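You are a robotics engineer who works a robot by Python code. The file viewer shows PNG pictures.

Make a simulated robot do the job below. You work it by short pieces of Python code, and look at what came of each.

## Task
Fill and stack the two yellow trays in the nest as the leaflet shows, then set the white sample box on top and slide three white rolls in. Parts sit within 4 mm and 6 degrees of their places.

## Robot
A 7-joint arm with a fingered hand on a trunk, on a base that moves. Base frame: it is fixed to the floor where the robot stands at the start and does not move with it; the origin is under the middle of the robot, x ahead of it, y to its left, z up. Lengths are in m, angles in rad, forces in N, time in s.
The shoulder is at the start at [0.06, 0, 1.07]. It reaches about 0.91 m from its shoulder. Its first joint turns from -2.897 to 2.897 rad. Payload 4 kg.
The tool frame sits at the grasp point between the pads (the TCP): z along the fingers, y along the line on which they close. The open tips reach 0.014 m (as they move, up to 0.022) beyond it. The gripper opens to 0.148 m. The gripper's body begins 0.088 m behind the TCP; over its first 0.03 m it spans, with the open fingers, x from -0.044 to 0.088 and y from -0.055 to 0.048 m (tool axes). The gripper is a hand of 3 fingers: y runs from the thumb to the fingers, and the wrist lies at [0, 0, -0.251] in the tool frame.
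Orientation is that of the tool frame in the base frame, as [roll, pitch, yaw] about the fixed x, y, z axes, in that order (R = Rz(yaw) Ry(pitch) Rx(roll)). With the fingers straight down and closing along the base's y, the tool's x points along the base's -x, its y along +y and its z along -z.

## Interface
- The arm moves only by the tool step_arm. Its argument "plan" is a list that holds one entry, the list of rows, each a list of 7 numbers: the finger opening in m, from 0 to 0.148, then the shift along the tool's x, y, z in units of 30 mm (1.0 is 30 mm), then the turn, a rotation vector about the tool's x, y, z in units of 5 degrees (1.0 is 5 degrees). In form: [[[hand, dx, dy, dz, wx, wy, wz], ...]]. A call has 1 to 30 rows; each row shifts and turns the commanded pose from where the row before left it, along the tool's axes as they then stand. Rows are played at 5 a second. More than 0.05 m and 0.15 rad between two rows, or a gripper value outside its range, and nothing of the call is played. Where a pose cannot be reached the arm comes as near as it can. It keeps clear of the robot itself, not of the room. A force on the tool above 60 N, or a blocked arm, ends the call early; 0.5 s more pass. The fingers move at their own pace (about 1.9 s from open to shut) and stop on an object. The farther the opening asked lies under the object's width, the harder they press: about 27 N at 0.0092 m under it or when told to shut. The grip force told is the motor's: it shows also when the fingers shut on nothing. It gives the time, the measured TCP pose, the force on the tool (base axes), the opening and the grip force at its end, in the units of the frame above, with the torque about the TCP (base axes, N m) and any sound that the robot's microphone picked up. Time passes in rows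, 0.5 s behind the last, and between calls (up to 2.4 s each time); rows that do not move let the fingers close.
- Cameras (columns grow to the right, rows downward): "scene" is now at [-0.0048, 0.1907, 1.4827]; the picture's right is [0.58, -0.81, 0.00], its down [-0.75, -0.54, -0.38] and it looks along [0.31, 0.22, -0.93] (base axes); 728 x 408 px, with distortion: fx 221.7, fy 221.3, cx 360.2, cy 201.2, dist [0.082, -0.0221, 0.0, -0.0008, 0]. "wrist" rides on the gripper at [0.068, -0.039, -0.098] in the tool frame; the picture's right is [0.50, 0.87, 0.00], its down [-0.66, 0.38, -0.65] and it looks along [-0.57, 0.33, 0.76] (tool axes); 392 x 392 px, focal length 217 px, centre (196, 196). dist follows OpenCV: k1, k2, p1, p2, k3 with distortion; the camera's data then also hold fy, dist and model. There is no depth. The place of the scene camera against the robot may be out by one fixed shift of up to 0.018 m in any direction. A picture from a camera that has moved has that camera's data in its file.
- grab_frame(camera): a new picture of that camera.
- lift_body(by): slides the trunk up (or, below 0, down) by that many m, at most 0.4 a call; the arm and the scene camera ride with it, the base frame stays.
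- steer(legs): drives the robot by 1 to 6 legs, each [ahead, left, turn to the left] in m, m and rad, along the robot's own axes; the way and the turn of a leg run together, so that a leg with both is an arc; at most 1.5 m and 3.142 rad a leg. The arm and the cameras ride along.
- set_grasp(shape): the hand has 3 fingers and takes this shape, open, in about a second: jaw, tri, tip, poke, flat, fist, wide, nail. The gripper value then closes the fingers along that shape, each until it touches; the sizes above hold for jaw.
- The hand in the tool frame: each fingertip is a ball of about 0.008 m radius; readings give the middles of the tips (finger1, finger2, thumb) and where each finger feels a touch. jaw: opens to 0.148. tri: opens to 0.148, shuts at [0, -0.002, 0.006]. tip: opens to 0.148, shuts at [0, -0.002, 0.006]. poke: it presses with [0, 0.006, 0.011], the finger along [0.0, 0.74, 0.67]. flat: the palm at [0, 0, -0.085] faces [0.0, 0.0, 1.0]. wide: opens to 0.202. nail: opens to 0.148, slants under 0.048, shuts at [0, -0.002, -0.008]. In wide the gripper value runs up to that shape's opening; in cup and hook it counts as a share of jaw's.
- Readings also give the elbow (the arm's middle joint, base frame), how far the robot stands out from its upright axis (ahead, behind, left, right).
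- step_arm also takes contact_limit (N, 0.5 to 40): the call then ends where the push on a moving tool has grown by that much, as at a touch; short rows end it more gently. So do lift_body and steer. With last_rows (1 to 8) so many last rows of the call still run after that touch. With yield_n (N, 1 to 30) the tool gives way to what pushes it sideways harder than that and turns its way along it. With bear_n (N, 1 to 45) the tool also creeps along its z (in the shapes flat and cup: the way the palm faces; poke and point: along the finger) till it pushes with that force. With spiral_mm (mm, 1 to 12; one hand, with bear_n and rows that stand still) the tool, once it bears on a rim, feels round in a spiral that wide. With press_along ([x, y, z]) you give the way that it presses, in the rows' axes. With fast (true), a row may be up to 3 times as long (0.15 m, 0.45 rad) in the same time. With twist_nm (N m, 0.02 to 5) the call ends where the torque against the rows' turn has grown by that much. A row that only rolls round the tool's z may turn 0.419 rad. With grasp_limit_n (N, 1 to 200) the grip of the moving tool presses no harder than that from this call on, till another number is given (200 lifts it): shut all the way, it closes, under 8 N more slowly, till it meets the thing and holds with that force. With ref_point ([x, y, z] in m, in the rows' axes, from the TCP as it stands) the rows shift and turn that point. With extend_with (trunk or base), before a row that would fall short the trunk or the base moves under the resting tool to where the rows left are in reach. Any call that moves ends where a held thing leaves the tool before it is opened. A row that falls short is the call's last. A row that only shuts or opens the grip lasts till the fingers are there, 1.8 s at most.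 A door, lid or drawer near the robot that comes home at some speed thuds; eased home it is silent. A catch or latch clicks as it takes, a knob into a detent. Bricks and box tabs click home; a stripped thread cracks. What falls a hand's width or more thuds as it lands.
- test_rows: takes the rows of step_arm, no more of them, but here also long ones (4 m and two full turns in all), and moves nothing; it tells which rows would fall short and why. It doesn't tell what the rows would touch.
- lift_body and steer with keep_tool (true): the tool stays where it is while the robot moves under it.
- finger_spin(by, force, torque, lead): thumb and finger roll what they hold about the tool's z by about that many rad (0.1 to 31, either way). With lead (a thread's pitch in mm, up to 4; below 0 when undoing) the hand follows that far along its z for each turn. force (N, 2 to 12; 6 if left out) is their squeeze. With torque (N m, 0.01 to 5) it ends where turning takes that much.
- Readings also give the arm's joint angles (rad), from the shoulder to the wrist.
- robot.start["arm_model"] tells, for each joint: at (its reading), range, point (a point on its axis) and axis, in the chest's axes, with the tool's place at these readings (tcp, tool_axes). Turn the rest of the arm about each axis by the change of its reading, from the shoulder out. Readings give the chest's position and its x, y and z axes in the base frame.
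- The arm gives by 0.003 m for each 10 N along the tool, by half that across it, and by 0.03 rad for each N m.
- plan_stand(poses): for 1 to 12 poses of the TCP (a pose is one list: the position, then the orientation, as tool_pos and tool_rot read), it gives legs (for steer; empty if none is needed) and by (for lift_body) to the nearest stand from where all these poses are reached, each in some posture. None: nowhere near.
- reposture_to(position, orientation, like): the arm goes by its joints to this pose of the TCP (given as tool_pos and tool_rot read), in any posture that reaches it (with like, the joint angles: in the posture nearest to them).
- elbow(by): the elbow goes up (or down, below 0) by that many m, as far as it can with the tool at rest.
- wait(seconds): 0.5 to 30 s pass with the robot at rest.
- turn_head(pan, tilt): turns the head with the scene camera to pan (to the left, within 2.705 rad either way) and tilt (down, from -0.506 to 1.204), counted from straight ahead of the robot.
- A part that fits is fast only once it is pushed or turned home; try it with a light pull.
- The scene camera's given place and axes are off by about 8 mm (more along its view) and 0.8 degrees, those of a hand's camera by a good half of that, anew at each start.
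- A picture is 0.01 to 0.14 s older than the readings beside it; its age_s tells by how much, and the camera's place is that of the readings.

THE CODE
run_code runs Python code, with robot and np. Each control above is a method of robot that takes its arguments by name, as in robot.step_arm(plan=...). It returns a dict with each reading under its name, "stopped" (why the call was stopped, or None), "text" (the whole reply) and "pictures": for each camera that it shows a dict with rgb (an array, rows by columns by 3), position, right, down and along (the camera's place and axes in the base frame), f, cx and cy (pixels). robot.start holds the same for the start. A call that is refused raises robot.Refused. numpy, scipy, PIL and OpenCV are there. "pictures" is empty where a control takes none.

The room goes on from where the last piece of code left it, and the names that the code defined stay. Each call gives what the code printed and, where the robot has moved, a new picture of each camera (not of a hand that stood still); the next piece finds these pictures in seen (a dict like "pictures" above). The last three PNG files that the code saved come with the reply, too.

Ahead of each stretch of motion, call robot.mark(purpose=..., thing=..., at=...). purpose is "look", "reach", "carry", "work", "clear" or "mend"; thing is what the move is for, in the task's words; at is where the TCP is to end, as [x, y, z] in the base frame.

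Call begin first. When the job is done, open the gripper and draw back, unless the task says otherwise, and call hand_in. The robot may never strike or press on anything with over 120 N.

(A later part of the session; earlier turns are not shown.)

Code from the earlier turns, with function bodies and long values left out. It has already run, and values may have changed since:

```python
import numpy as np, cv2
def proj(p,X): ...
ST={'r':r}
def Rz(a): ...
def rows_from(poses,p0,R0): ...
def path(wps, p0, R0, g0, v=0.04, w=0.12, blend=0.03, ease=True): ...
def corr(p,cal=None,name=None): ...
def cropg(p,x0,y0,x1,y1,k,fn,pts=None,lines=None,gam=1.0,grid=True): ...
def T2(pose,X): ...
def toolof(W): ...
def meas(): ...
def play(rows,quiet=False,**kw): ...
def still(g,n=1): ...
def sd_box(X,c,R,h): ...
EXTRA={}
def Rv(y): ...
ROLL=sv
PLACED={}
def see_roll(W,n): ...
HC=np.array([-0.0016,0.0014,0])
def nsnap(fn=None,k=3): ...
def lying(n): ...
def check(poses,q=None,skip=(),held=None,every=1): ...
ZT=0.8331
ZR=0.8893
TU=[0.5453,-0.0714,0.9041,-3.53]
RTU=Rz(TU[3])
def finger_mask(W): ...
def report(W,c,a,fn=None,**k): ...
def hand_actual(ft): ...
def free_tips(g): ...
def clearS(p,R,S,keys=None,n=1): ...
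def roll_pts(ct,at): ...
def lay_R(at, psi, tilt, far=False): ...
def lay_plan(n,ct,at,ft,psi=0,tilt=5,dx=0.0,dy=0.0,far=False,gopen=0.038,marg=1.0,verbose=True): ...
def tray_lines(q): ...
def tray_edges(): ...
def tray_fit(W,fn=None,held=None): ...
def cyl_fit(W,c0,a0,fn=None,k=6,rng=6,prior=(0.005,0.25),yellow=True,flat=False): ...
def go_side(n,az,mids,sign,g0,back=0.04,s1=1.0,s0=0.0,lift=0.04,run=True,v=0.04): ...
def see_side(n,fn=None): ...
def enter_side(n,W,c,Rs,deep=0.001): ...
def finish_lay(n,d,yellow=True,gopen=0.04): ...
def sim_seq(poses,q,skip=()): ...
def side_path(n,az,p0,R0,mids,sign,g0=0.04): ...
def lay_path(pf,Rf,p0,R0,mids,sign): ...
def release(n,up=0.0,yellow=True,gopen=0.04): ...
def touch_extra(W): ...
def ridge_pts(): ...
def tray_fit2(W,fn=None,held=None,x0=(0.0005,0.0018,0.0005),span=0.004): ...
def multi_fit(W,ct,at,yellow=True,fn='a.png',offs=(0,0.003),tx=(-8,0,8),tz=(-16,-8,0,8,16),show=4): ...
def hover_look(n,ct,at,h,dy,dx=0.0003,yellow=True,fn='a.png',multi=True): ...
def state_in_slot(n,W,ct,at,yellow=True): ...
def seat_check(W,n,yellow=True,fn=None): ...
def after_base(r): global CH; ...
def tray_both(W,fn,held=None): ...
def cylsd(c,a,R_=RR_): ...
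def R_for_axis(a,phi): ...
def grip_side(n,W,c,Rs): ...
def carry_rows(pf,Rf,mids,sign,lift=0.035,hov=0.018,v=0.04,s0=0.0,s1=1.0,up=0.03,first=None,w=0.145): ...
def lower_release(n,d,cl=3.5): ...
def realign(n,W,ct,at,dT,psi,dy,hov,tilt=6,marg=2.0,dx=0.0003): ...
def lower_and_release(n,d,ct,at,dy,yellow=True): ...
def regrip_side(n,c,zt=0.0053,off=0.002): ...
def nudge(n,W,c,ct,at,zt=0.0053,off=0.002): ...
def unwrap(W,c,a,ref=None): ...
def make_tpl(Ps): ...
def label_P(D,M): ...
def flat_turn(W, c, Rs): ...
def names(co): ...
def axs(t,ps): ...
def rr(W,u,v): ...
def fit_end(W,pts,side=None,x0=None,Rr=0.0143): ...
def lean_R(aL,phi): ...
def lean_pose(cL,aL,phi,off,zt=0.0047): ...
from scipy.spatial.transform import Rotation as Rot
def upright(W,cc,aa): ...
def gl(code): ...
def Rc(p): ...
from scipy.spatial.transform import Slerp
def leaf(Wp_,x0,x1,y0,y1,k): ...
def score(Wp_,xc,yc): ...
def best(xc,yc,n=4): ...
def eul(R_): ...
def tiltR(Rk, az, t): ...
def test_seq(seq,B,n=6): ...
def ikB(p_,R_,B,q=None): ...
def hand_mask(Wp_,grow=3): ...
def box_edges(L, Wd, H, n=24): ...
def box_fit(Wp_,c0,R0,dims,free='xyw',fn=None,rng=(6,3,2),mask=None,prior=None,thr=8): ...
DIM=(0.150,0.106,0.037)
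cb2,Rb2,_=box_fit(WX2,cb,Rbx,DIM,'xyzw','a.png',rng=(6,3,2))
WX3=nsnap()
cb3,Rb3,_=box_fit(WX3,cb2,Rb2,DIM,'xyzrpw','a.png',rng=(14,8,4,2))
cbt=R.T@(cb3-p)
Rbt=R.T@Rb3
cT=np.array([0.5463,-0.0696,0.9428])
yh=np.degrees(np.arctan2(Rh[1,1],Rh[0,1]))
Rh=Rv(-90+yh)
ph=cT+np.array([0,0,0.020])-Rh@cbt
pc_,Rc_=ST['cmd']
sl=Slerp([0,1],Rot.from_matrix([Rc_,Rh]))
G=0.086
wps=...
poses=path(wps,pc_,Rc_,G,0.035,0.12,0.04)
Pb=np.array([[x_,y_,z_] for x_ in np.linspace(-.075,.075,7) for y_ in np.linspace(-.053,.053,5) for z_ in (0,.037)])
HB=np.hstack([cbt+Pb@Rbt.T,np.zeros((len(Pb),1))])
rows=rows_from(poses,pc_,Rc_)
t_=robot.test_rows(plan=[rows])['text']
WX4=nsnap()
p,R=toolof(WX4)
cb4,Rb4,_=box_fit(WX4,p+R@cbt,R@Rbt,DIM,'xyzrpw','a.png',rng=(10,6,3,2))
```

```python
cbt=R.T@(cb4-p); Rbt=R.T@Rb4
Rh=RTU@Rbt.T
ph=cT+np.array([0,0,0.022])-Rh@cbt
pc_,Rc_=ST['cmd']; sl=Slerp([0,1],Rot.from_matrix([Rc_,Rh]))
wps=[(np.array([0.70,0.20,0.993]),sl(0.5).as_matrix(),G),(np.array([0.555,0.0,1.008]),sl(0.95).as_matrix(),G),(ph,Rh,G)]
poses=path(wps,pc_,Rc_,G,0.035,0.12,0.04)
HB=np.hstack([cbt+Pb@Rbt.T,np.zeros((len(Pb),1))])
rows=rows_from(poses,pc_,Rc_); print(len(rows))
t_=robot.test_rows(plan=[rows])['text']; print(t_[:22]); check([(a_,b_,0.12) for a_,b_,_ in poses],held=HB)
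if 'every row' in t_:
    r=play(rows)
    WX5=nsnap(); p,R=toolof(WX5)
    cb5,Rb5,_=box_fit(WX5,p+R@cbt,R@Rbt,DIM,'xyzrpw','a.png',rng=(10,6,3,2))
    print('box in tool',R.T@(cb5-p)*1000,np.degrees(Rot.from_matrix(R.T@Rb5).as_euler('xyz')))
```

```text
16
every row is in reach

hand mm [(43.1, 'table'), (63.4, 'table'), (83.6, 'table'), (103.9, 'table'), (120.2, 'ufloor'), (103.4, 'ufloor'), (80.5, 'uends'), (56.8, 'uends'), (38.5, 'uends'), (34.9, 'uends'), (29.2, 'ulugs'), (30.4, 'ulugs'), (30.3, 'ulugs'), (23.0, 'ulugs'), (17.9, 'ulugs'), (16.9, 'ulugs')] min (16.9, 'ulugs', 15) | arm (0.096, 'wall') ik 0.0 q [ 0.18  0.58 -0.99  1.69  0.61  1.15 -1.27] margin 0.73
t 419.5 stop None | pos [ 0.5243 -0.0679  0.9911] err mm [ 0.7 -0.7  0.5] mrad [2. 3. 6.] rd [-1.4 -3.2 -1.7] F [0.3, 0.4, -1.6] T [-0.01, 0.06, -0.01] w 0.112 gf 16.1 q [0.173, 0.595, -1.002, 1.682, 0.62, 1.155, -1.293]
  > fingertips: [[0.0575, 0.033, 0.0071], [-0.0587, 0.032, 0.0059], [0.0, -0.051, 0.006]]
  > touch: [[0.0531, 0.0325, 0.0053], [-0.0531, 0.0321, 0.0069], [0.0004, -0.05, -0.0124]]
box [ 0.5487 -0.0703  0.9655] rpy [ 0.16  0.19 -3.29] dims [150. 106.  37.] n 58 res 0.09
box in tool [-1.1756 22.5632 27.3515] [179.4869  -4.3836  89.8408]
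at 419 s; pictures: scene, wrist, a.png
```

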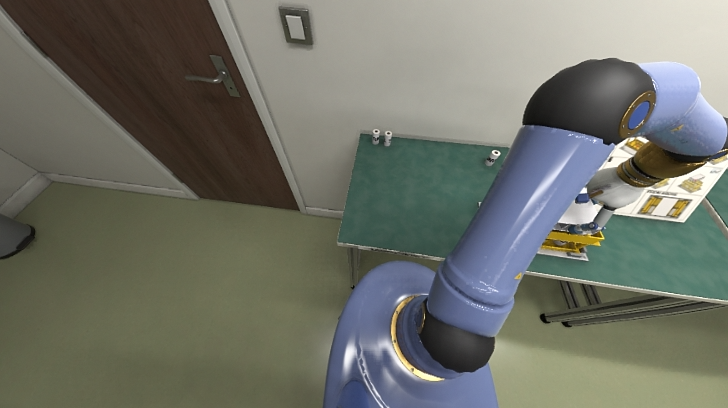

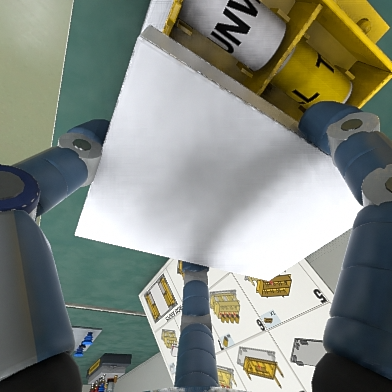

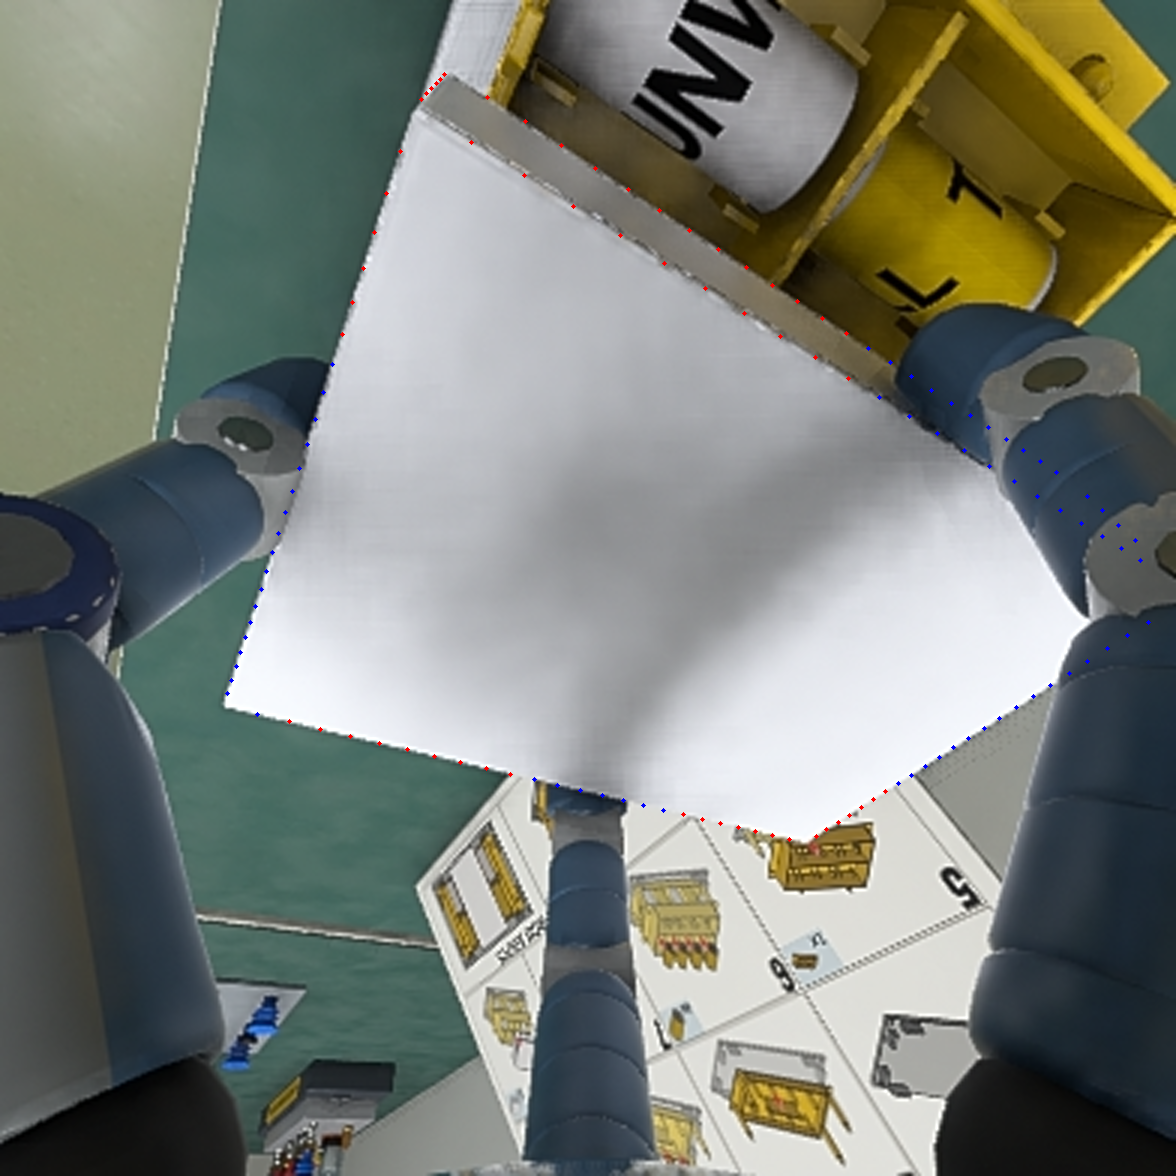

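```python
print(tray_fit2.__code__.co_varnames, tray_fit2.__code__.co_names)
HBs=np.array([[x_,y_,z_,0.004] for x_ in np.linspace(-.072,.072,40) for y_ in np.linspace(-.05,.05,28) for z_ in (0.003,.034)])
cbt5=R.T@(cb5-p); Rbt5=R.T@Rb5
HBt=np.hstack([cbt5+HBs[:,:3]@Rbt5.T,HBs[:,3:]])
try:
    s5=tray_fit2(WX5,'a.png',held=HBt)
except Exception as e_:
    import traceback; traceback.print_exc()
q_=corr(WX5)
def tp(P,sh_): return T2(TU,np.array(P,float))+sh_
sh_=np.array([0.001,0.0018,0.0005])
L_=[]
for P in ([-0.0658,0.056,0.045],[-0.0658,0.066,0.045],[-0.0658,0.056,0.0382],[-0.0636,0.056,0.045],[-0.0636,0.066,0.045],[0,0.05,0.0382],[0,0.10,0.0382],[0.0647,0.10,0.0382]):
    print(P,np.ravel(proj(q_,np.ravel(tp([P],sh_)))).round(1))
cropg(WX5,130,0,392,130,6,'b.png')
```

```text
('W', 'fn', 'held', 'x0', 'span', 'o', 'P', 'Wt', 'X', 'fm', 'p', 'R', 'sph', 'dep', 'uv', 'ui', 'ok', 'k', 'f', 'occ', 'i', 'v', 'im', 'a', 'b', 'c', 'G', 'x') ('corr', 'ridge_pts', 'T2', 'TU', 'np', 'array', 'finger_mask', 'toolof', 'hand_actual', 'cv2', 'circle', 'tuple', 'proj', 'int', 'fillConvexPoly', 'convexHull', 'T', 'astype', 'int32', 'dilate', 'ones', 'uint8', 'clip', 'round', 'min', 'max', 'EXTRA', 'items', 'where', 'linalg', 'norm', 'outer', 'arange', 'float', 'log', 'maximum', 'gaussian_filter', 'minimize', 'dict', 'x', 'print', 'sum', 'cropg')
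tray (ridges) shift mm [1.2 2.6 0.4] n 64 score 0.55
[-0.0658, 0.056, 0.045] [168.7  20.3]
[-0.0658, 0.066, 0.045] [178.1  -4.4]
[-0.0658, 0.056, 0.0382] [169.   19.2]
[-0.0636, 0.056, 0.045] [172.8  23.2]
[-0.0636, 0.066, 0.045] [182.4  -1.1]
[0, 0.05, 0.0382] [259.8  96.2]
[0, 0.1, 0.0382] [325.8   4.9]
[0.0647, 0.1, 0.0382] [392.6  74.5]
at 419 s; pictures: a.png, b.png
```

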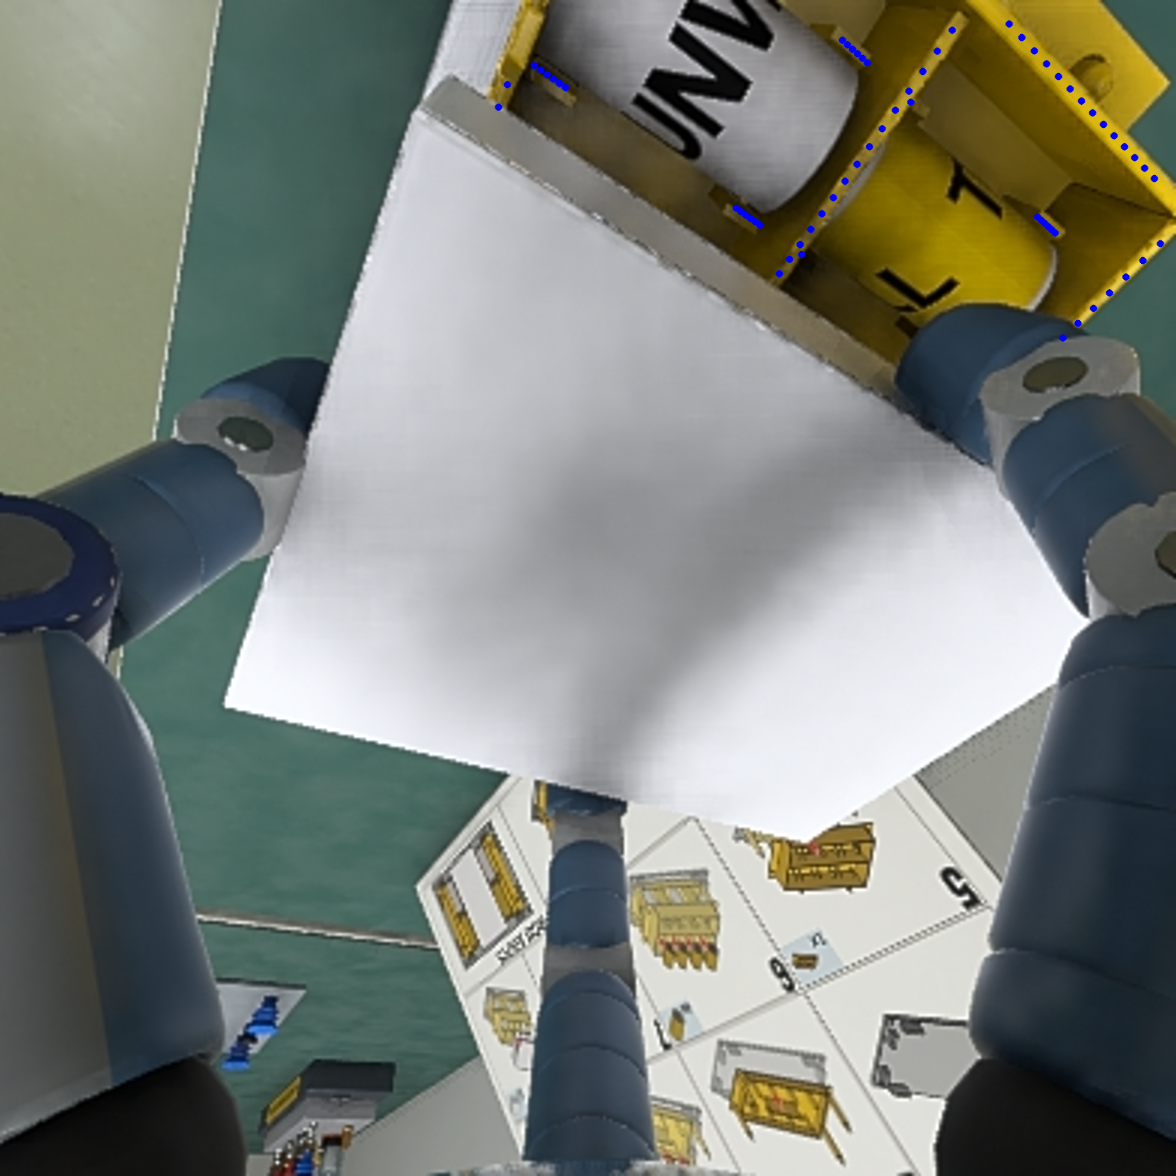

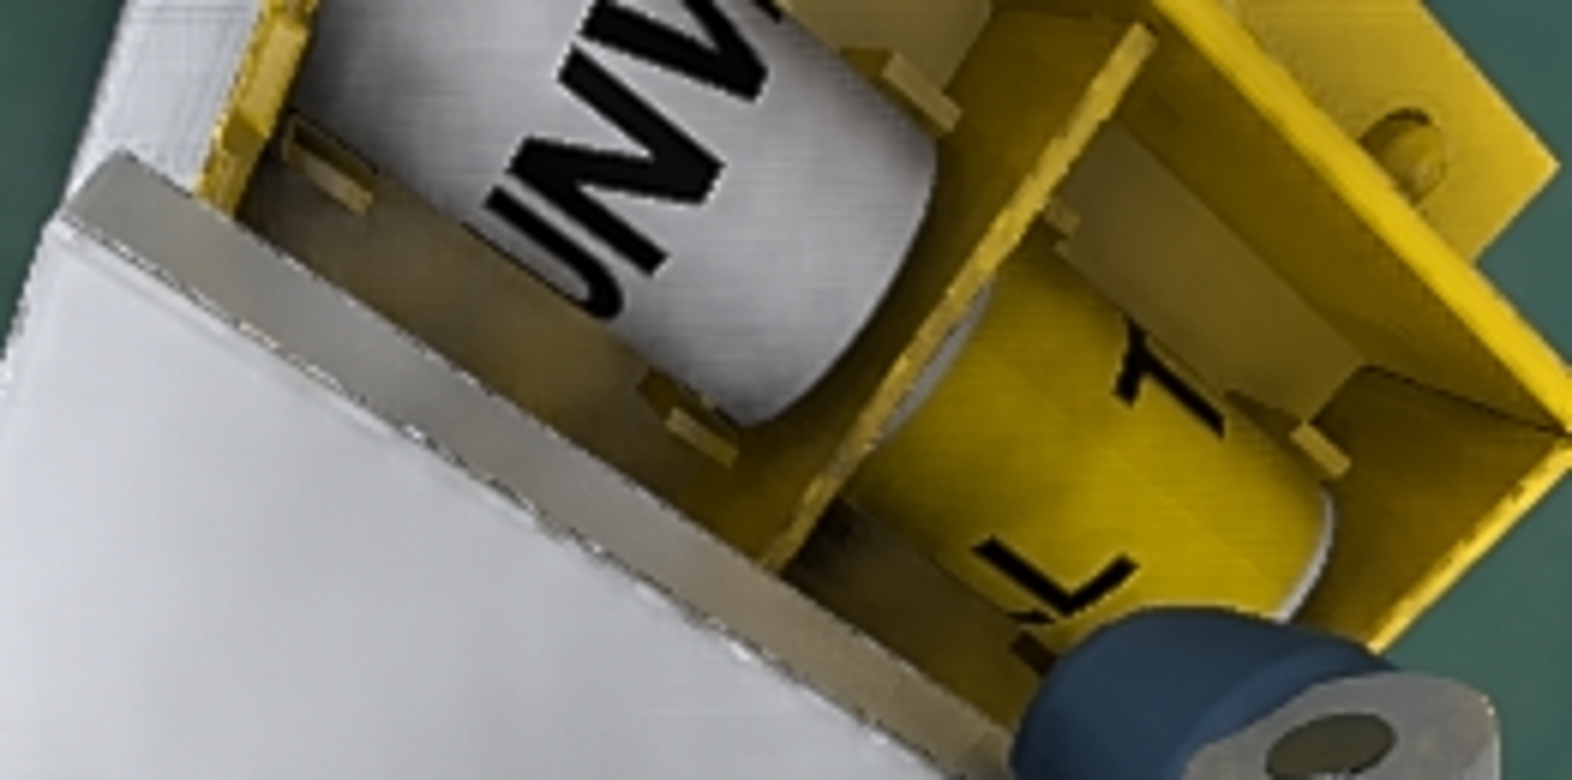

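```python
def box_state(Wp_,cbt,Rbt,fn='a.png'):
    p,R=toolof(Wp_)
    cb,Rb,_=box_fit(Wp_,p+R@cbt,R@Rbt,DIM,'xyzrpw',None,rng=(6,3,2))
    cbt=R.T@(cb-p); Rbt=R.T@Rb
    s=tray_fit2(Wp_,fn,held=np.hstack([cbt+HBs[:,:3]@Rbt.T,HBs[:,3:]]))
    rel=RTU.T@(cb-(np.array(TU[:3])+s+[0,0,0.0382]))
    print('box rel tray mm',(rel*1000).round(1),'rpy',np.degrees(Rot.from_matrix(RTU.T@Rb).as_euler('xyz')).round(2),'in tool',(cbt*1000).round(1))
    return rel,Rb,cbt,Rbt
rel,Rb,cbt,Rbt=box_state(WX5,cbt5,Rbt5,None)
pc_,Rc_=ST['cmd']
dR=RTU@Rb.T
d_=RTU@(np.array([-0.0005,0,0.010])-rel)
p,R=toolof(WX5); cb=p+R@cbt
pn=pc_+d_+(dR@(p-cb)-(p-cb)); Rn=dR@Rc_
poses=[(pc_+(pn-pc_)*np.array([0.7,0.7,0.4]),Rn,G),(pc_+(pn-pc_)*np.array([1,1,0.8]),Rn,G),(pn,Rn,G)]
r=play(rows_from(poses,pc_,Rc_))
WX6=nsnap(); rel,Rb,cbt,Rbt=box_state(WX6,cbt,Rbt)
cropg(WX6,130,0,392,130,6,'b.png')
```

```text
box [ 0.5488 -0.0703  0.9655] rpy [ 0.16  0.2  -3.28] dims [150. 106.  37.] n 59 res 0.09
tray (ridges) shift mm [1.2 2.6 0.4] n 64 score 0.55
box rel tray mm [ 2.3 -1.3 22.8] rpy [0.16 0.2  0.25] in tool [-1.2 22.6 27.4]
t 420.4 stop None | pos [ 0.5214 -0.0664  0.978 ] err mm [ 0.5 -0.9  0.3] mrad [3. 7. 2.] rd [-1.1 -1.3 -0.1] F [0.2, 0.2, -1.0] T [-0.02, 0.06, 0.03] w 0.1121 gf 16.2 q [0.173, 0.6, -0.99, 1.717, 0.632, 1.119, -1.3]
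  > fingertips: [[0.0575, 0.033, 0.0071], [-0.0579, 0.0337, 0.0062], [0.0, -0.051, 0.006]]
  > touch: [[0.0536, 0.033, 0.0064], [-0.0524, 0.0324, 0.0052], [0.0001, -0.0503, -0.0118]]
box [ 0.546  -0.069   0.9524] rpy [ 0.13  0.16 -3.82] dims [150. 106.  37.] n 57 res 0.09
tray (ridges) shift mm [1.2 1.8 0.3] n 54 score 0.5
box rel tray mm [-0.6  0.6  9.8] rpy [ 0.13  0.16 -0.29] in tool [-1.2 22.8 27.3]
at 420 s; pictures: scene, wrist, a.png, b.png
```

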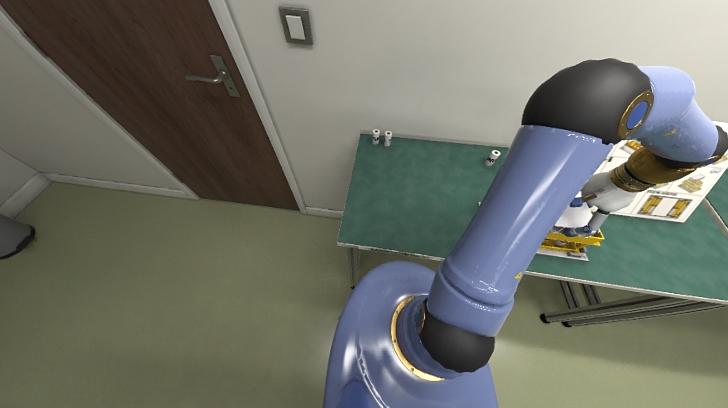

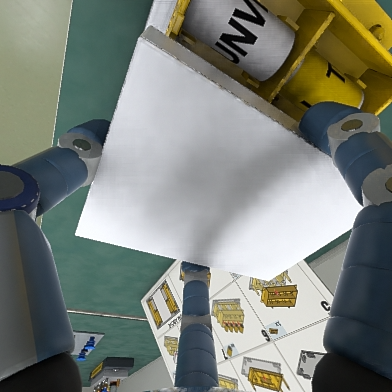

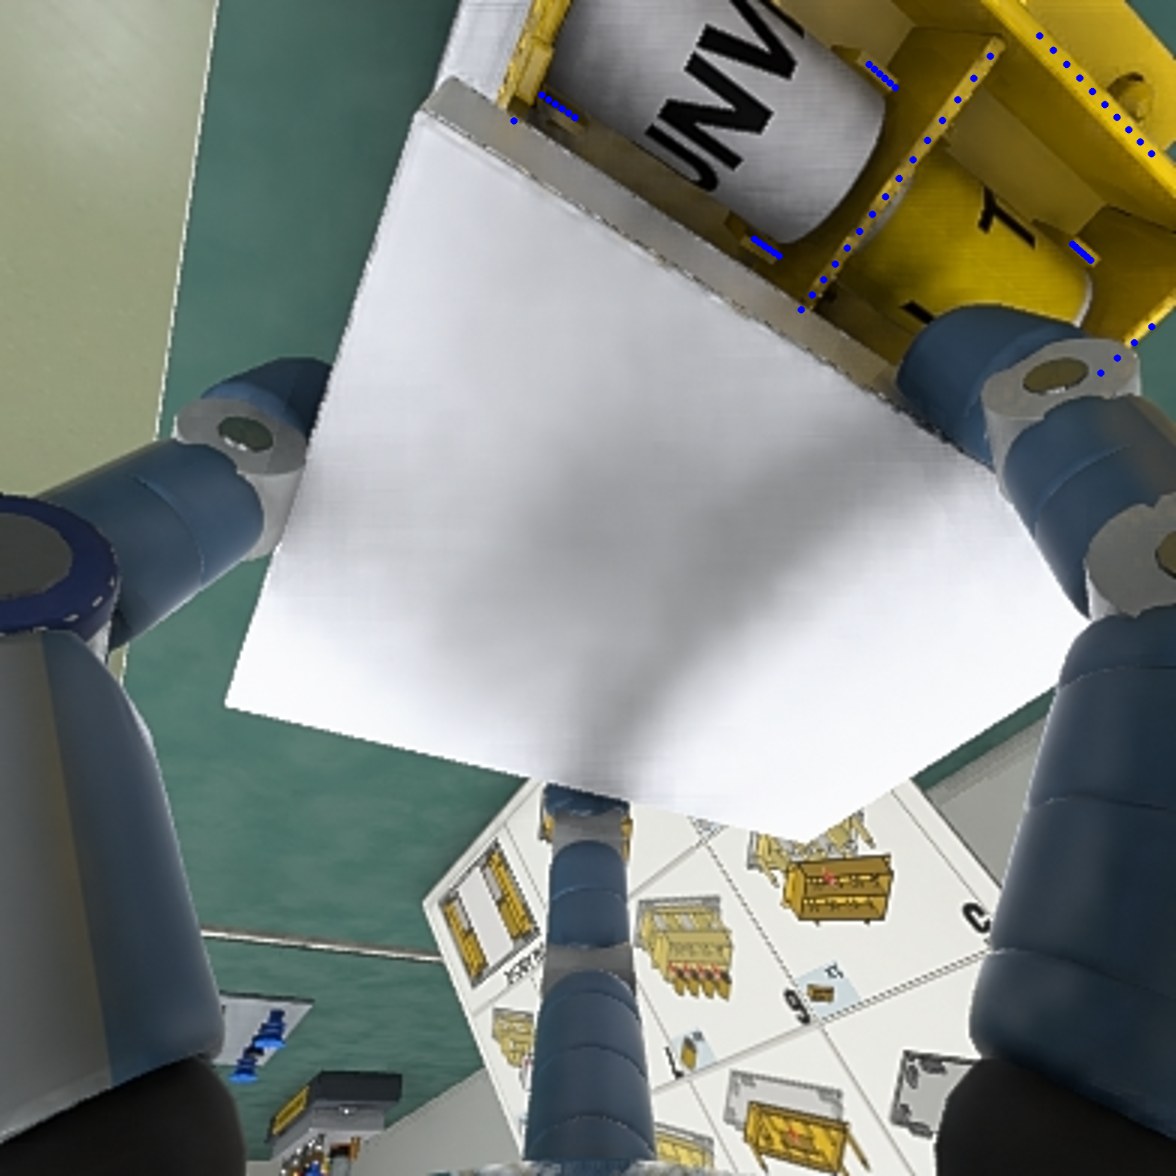

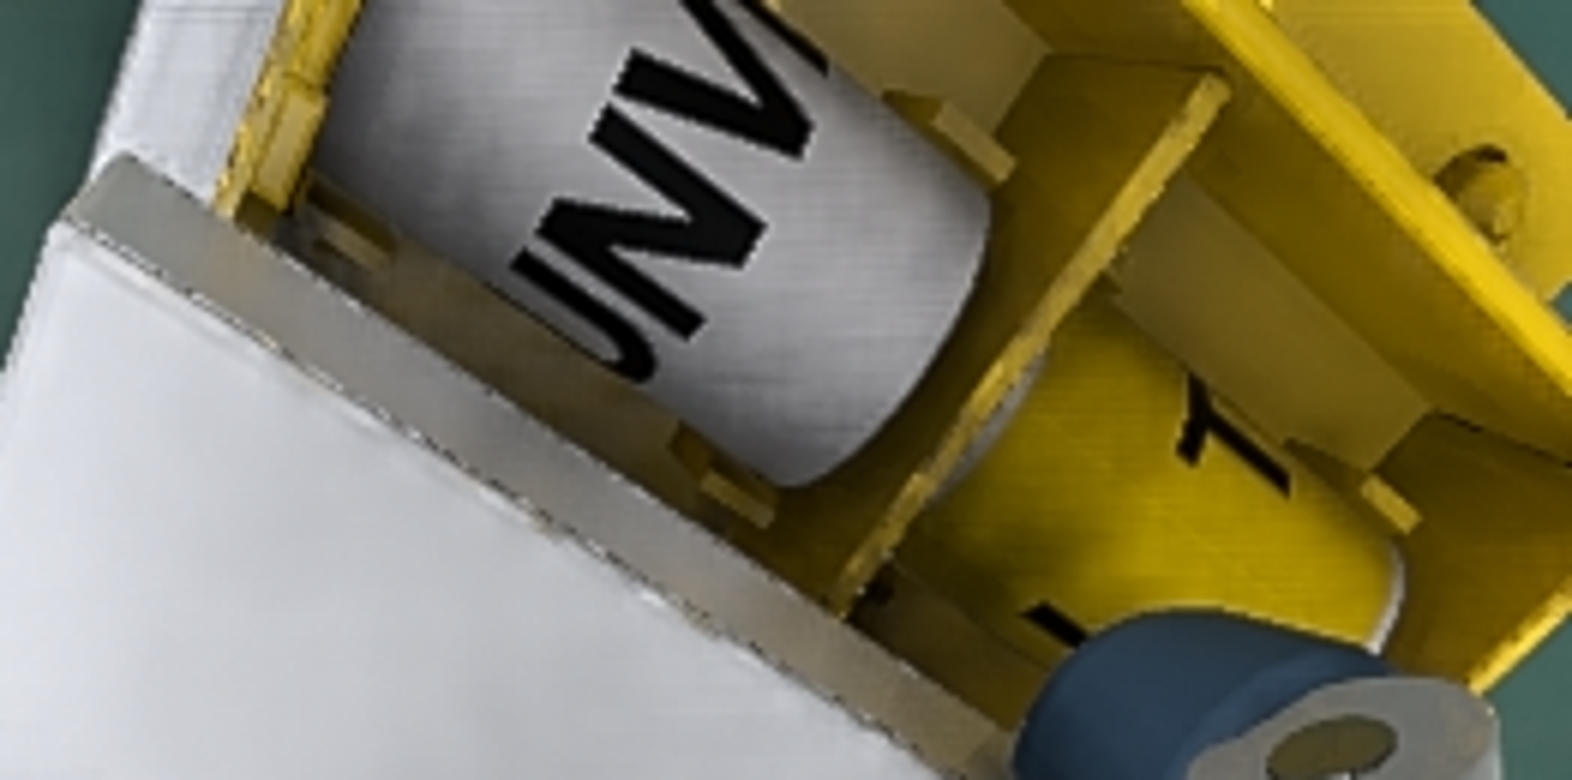

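```python
pc_,Rc_=ST['cmd']
poses=[(pc_+RTU@np.array([0.0002,-0.0004,-dz]),Rc_,G) for dz in (0.003,0.006,0.0085,0.0105,0.012)]
r=play(rows_from(poses,pc_,Rc_),False,contact_limit=3.5)
WX7=nsnap(); rel,Rb,cbt,Rbt=box_state(WX7,cbt,Rbt)
cropg(WX7,130,0,392,130,6,'b.png')
```

```text
t 422.0 stop stopped in row 5: the force on the tool changed by as much as was asked; the commanded pose now lies on the row's line, as far along as the tool got | pos [ 0.5209 -0.067   0.9677] err mm [-0.1 -1.1  2. ] mrad [1. 8. 1.] rd [ 0.3 -0.9 -1. ] F [0.2, 0.1, 0.4] T [-0.08, 0.05, -0.03] w 0.112 gf 15.8 q [0.182, 0.611, -0.976, 1.73, 0.642, 1.096, -1.309]
  > fingertips: [[0.0571, 0.0327, 0.006], [-0.0579, 0.0337, 0.0062], [0.0, -0.051, 0.006]]
  > touch: [[0.053, 0.0334, 0.0061], [-0.0528, 0.0324, 0.0054], [0.0, -0.0503, -0.0139]]
  > stopped in row 5: the force on the tool changed by as much as was asked; the commanded pose now lies on the row's line, as far along as the tool got
box [ 0.5449 -0.0698  0.9424] rpy [-0.08  1.39 -3.86] dims [150. 106.  37.] n 58 res 0.1
tray (ridges) shift mm [0.  1.7 0.6] n 48 score 0.48
box rel tray mm [-0.3 -0.1 -0.5] rpy [-0.08  1.39 -0.33] in tool [-1.3 22.3 27. ]
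at 422 s; pictures: scene, wrist, a.png, b.png
```

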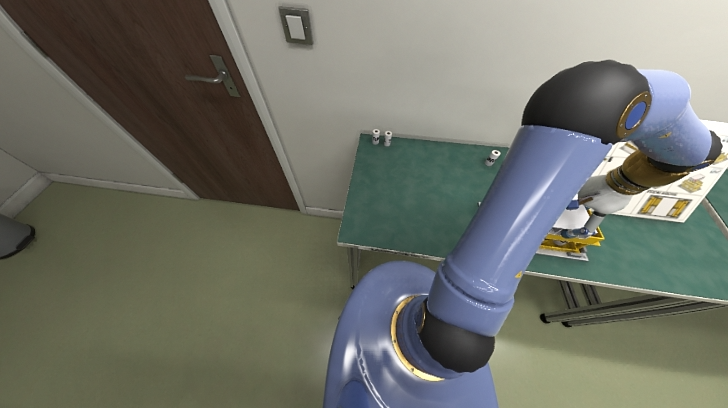

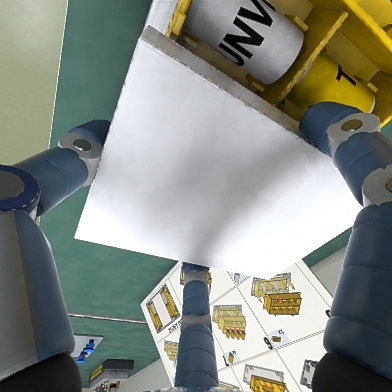

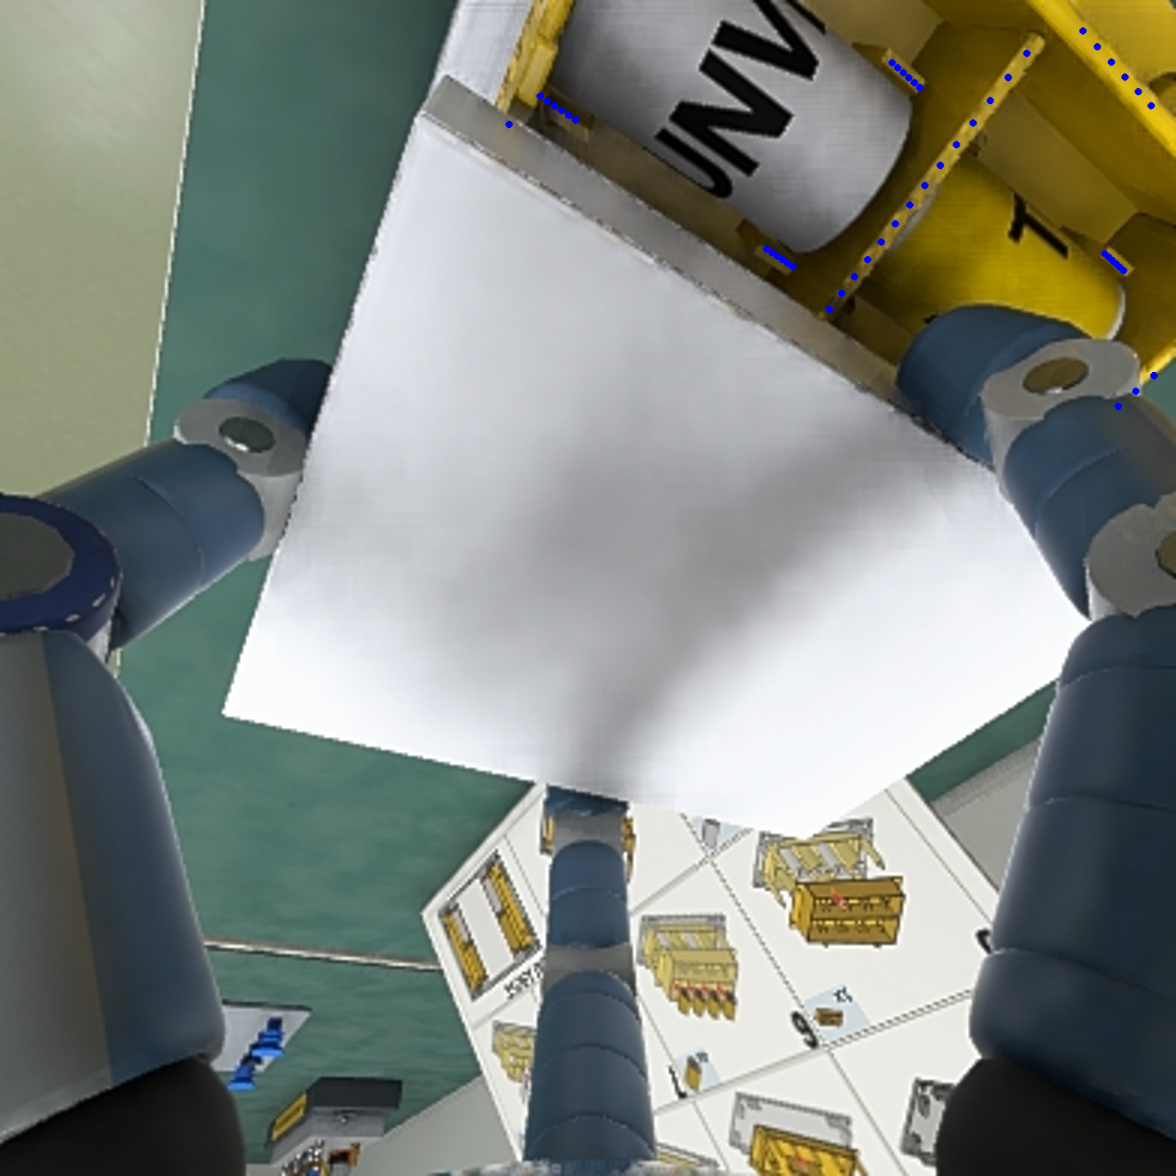

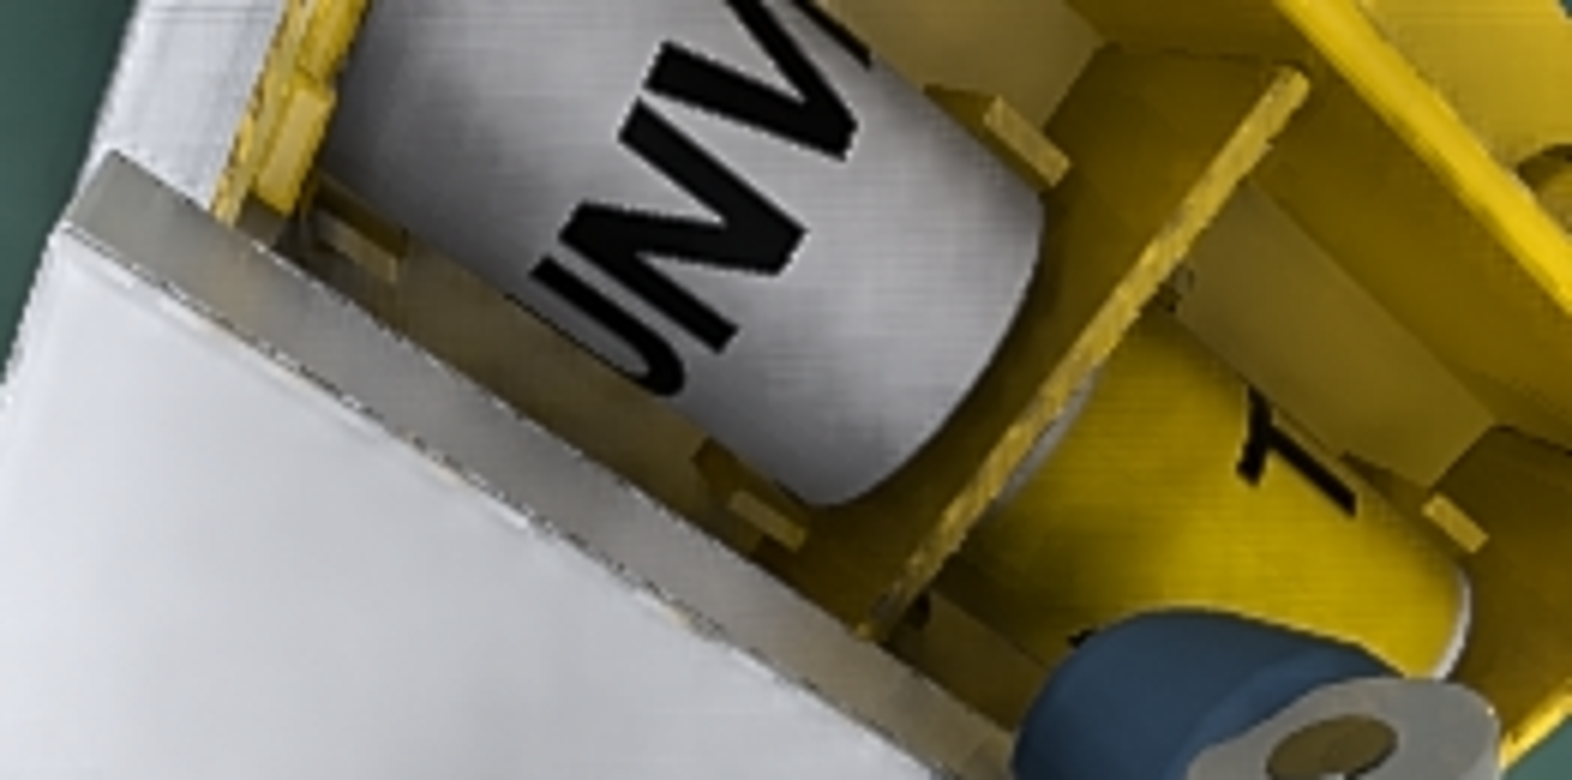

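```python
robot.mark(purpose='clear',thing='white sample box',at=[float(v) for v in meas()[0]])
r=play(still(0.138,2))
WX8=nsnap(); rel,Rb,cbt8,Rbt8=box_state(WX8,cbt,Rbt)
p,R=toolof(WX8); cb8,Rb8,_=box_fit(WX8,p+R@cbt8,R@Rbt8,DIM,'xyzrpw','b.png',rng=(3,2))
```

```text
t 423.6 stop None | pos [ 0.5209 -0.0671  0.9677] err mm [-0.  -0.  -0.1] mrad [ 2. -1. -0.] rd [ 0.2 -0.8 -1. ] F [-0.5, 0.0, 0.6] T [-0.01, 0.0, 0.03] w 0.1386 gf 0.1 q [0.183, 0.611, -0.976, 1.73, 0.644, 1.096, -1.311]
  > mean force: [0.09, -0.1, 0.21]
  > fingertips: [[0.0662, 0.0385, 0.0061], [-0.0663, 0.0378, 0.0061], [-0.0006, -0.0773, 0.006]]
box [ 0.5451 -0.07    0.9424] rpy [-0.14  1.4  -3.9 ] dims [150. 106.  37.] n 80 res 0.12
tray (ridges) shift mm [0.  1.3 0.9] n 45 score 0.53
box rel tray mm [-0.2  0.1 -0.8] rpy [-0.14  1.4  -0.37] in tool [-1.4 22.5 26.9]
box [ 0.5451 -0.07    0.9424] rpy [-0.14  1.4  -3.9 ] dims [150. 106.  37.] n 80 res 0.12
at 424 s; pictures: scene, wrist, a.png, b.png
```

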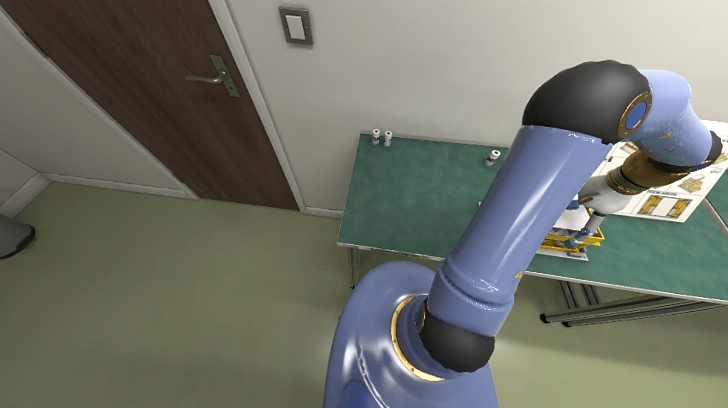

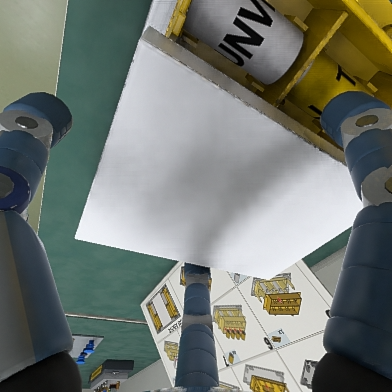

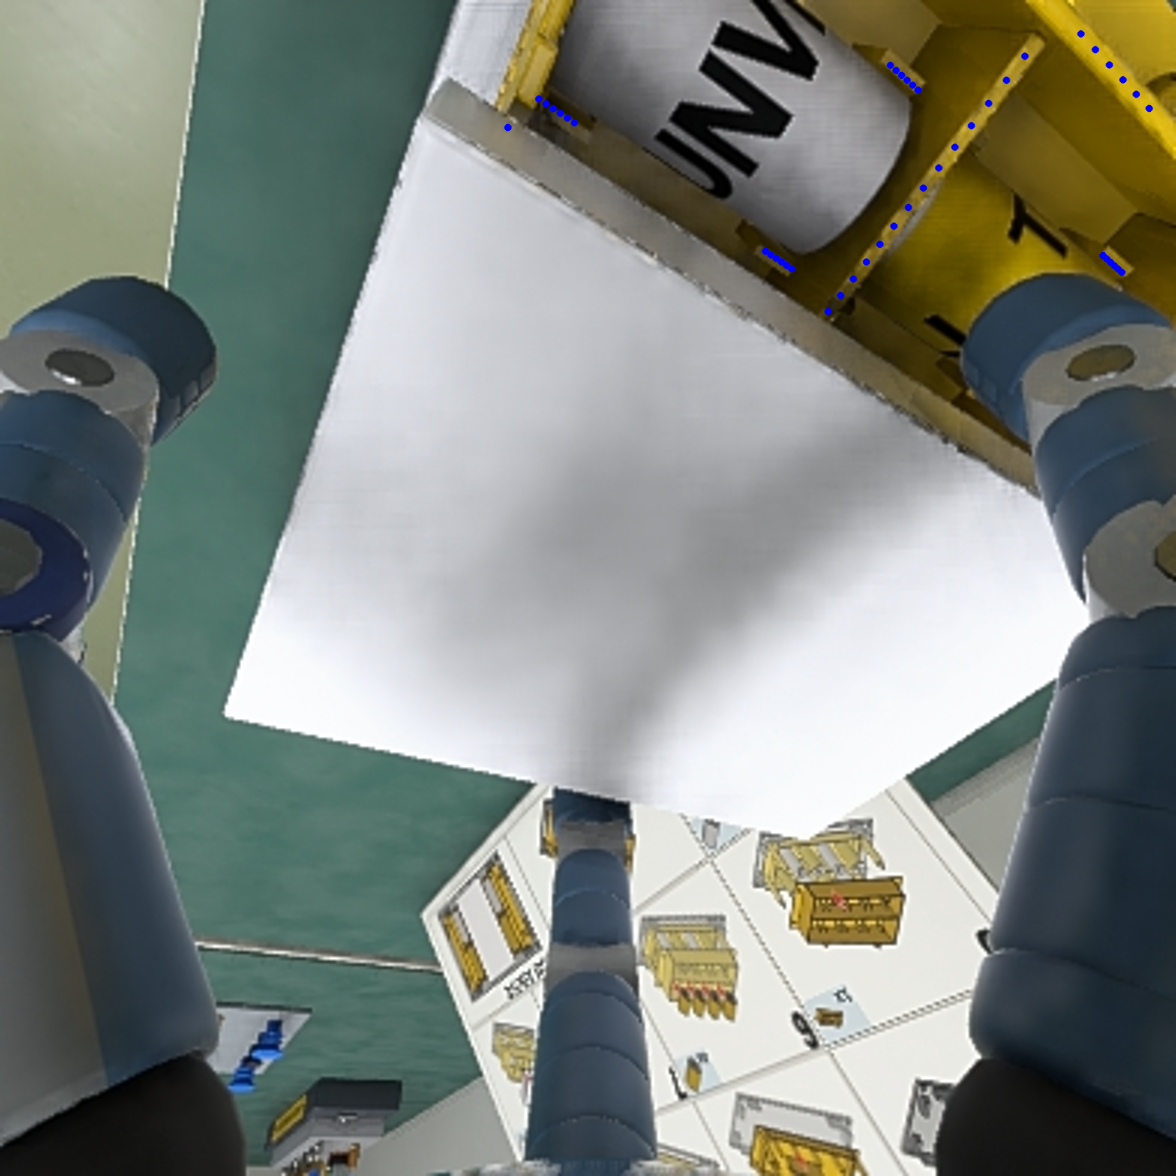

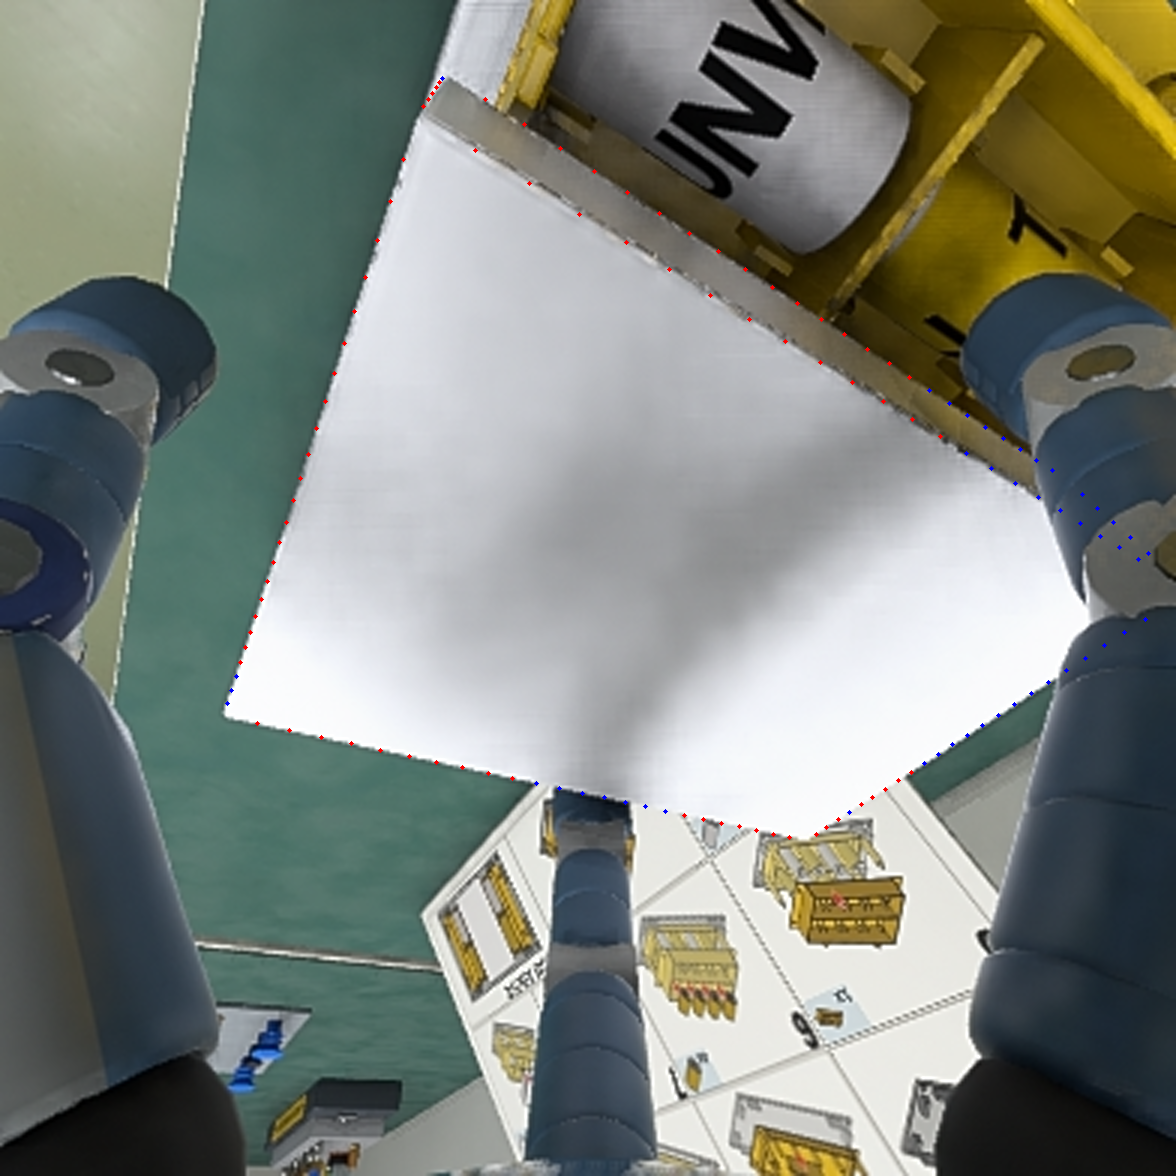

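```python
cBox=cb8.copy(); RBox=Rz(-3.7)
EXTRA['box']=lambda X: sd_box(X,cBox+np.array([0,0,0.0185]),RBox,np.array([0.075,0.053,0.0185]))
print(EXTRA['box'](np.array([[0.545,-0.07,1.0]])), ROLL, PLACED if len(str(PLACED))<600 else len(PLACED))
def top_pose(X,az,t,d=0.009):
    Rk=tiltR(Rv(-90+az),az,t)
    return np.array([X[0],X[1],X[2]-d])-Rk@(np.array([0,0,0.006])+HC),Rk
Xg=np.array([0.831,-0.014,ZR])
pk,Rk=top_pose(Xg,-26,10)
phv=pk-Rk[:,2]*0.038
pc_,Rc_=ST['cmd']; sl=Slerp([0,1],Rot.from_matrix([Rc_,Rk]))
wps=[(pc_+np.array([0,0,0.04]),Rc_,0.136),(np.array([0.66,-0.005,1.012]),sl(0.5).as_matrix(),0.08),(phv,Rk,0.056)]
poses=path(wps,pc_,Rc_,0.138,0.04,0.12,0.02)
rows=rows_from(poses,pc_,Rc_); print(len(rows))
t_=robot.test_rows(plan=[rows+rows_from([(pk,Rk,0.056)],phv,Rk)])['text']; print(t_[:200]); check(poses)
```

```text
[0.0206] {'g1': array([ 0.8296, -0.0142]), 'w1': array([0.9113, 0.4369]), 'w2': array([0.9046, 0.3867])} {'B0': 'g5', 'B1': 'y4', 'B2': 'g6', 'B3': 'y7', 'F0': 'y8', 'F1': 'g3', 'F2': 'y9', 'F3': 'g2'}
11
every row is in reach
fingertips at the last pose, as now bent (base frame): [[0.893, 0.031, 0.889], [0.835, -0.088, 0.889], [0.762, 0.021, 0.868]]
hand mm [(4.5, 'box'), (10.6, 'box'), (10.6, 'box'), (11.6, 'box'), (21.4, 'box'), (26.2, 'box'), (48.5, 'box'), (70.5, 'box'), (46.2, 'g1'), (32.4, 'g1'), (27.4, 'g1')] min (4.5, 'box', 0) | arm (0.095, 'wall') ik 0.0 q [ 0.19  1.18 -0.88  0.71  0.85  1.3  -0.27] margin 0.68
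at 424 s; pictures: scene, wrist
```

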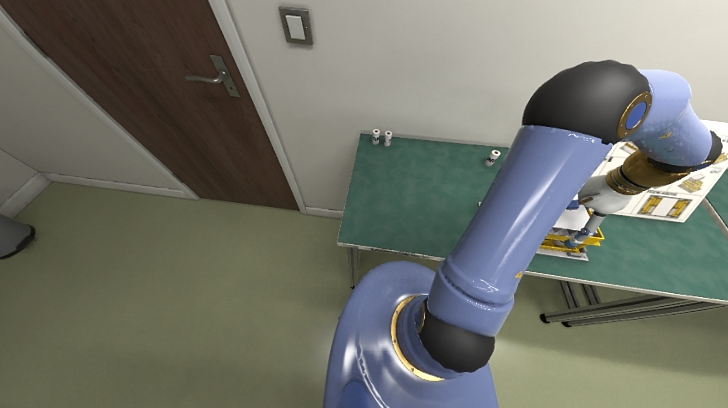

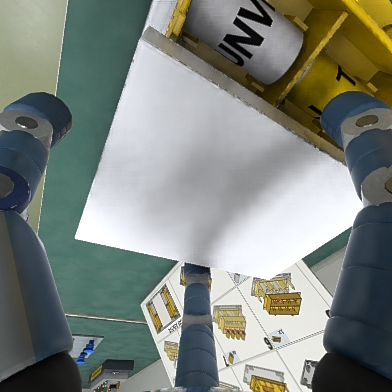

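```python
wps=[(pc_+np.array([0,0,0.052]),Rc_,0.136),(np.array([0.66,-0.005,1.018]),sl(0.5).as_matrix(),0.08),(phv,Rk,0.056)]
poses=path(wps,pc_,Rc_,0.138,0.036,0.12,0.015)
rows=rows_from(poses,pc_,Rc_); check(poses)
robot.mark(purpose='reach',thing='white roll for the sample box',at=[float(v) for v in pk])
r=play(rows)
W=nsnap()
print(see_roll(W,'g1'))
o_=cyl_fit(W,np.array([Xg[0],Xg[1],ZT+0.0285]),np.array([0,0,1.0]),'a.png',yellow=False); print(o_)
```

```text
hand mm [(4.3, 'box'), (25.2, 'box'), (20.8, 'box'), (20.2, 'box'), (19.8, 'box'), (25.7, 'box'), (27.5, 'box'), (40.1, 'box'), (59.9, 'box'), (65.9, 'g1'), (43.7, 'g1'), (32.1, 'g1'), (27.4, 'g1')] min (4.3, 'box', 0) | arm (0.095, 'wall') ik 0.0 q [ 0.19  1.18 -0.88  0.71  0.84  1.3  -0.27] margin 0.68
t 426.7 stop None | pos [ 0.8247 -0.0066  0.9254] err mm [1.1 2.  2. ] mrad [ 1. -5. -2.] rd [-0.2 -1.9 -0.4] F [0.1, 0.2, 0.5] T [-0.01, -0.02, -0.01] w 0.0549 gf 0.0 q [0.175, 1.168, -0.866, 0.735, 0.834, 1.29, -0.274]
  > fingertips: [[0.0311, 0.0168, 0.0056], [-0.0312, 0.0182, 0.0066], [-0.0002, -0.035, 0.0065]]
(array([ 0.8297, -0.0154,  0.8893]), array([0.0107, 1.365 ]))
(array([ 0.8295, -0.0154,  0.8609]), array([-0.0049, -0.0013,  1.    ]), (158, 0.17))
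at 427 s; pictures: scene, wrist, a.png
```

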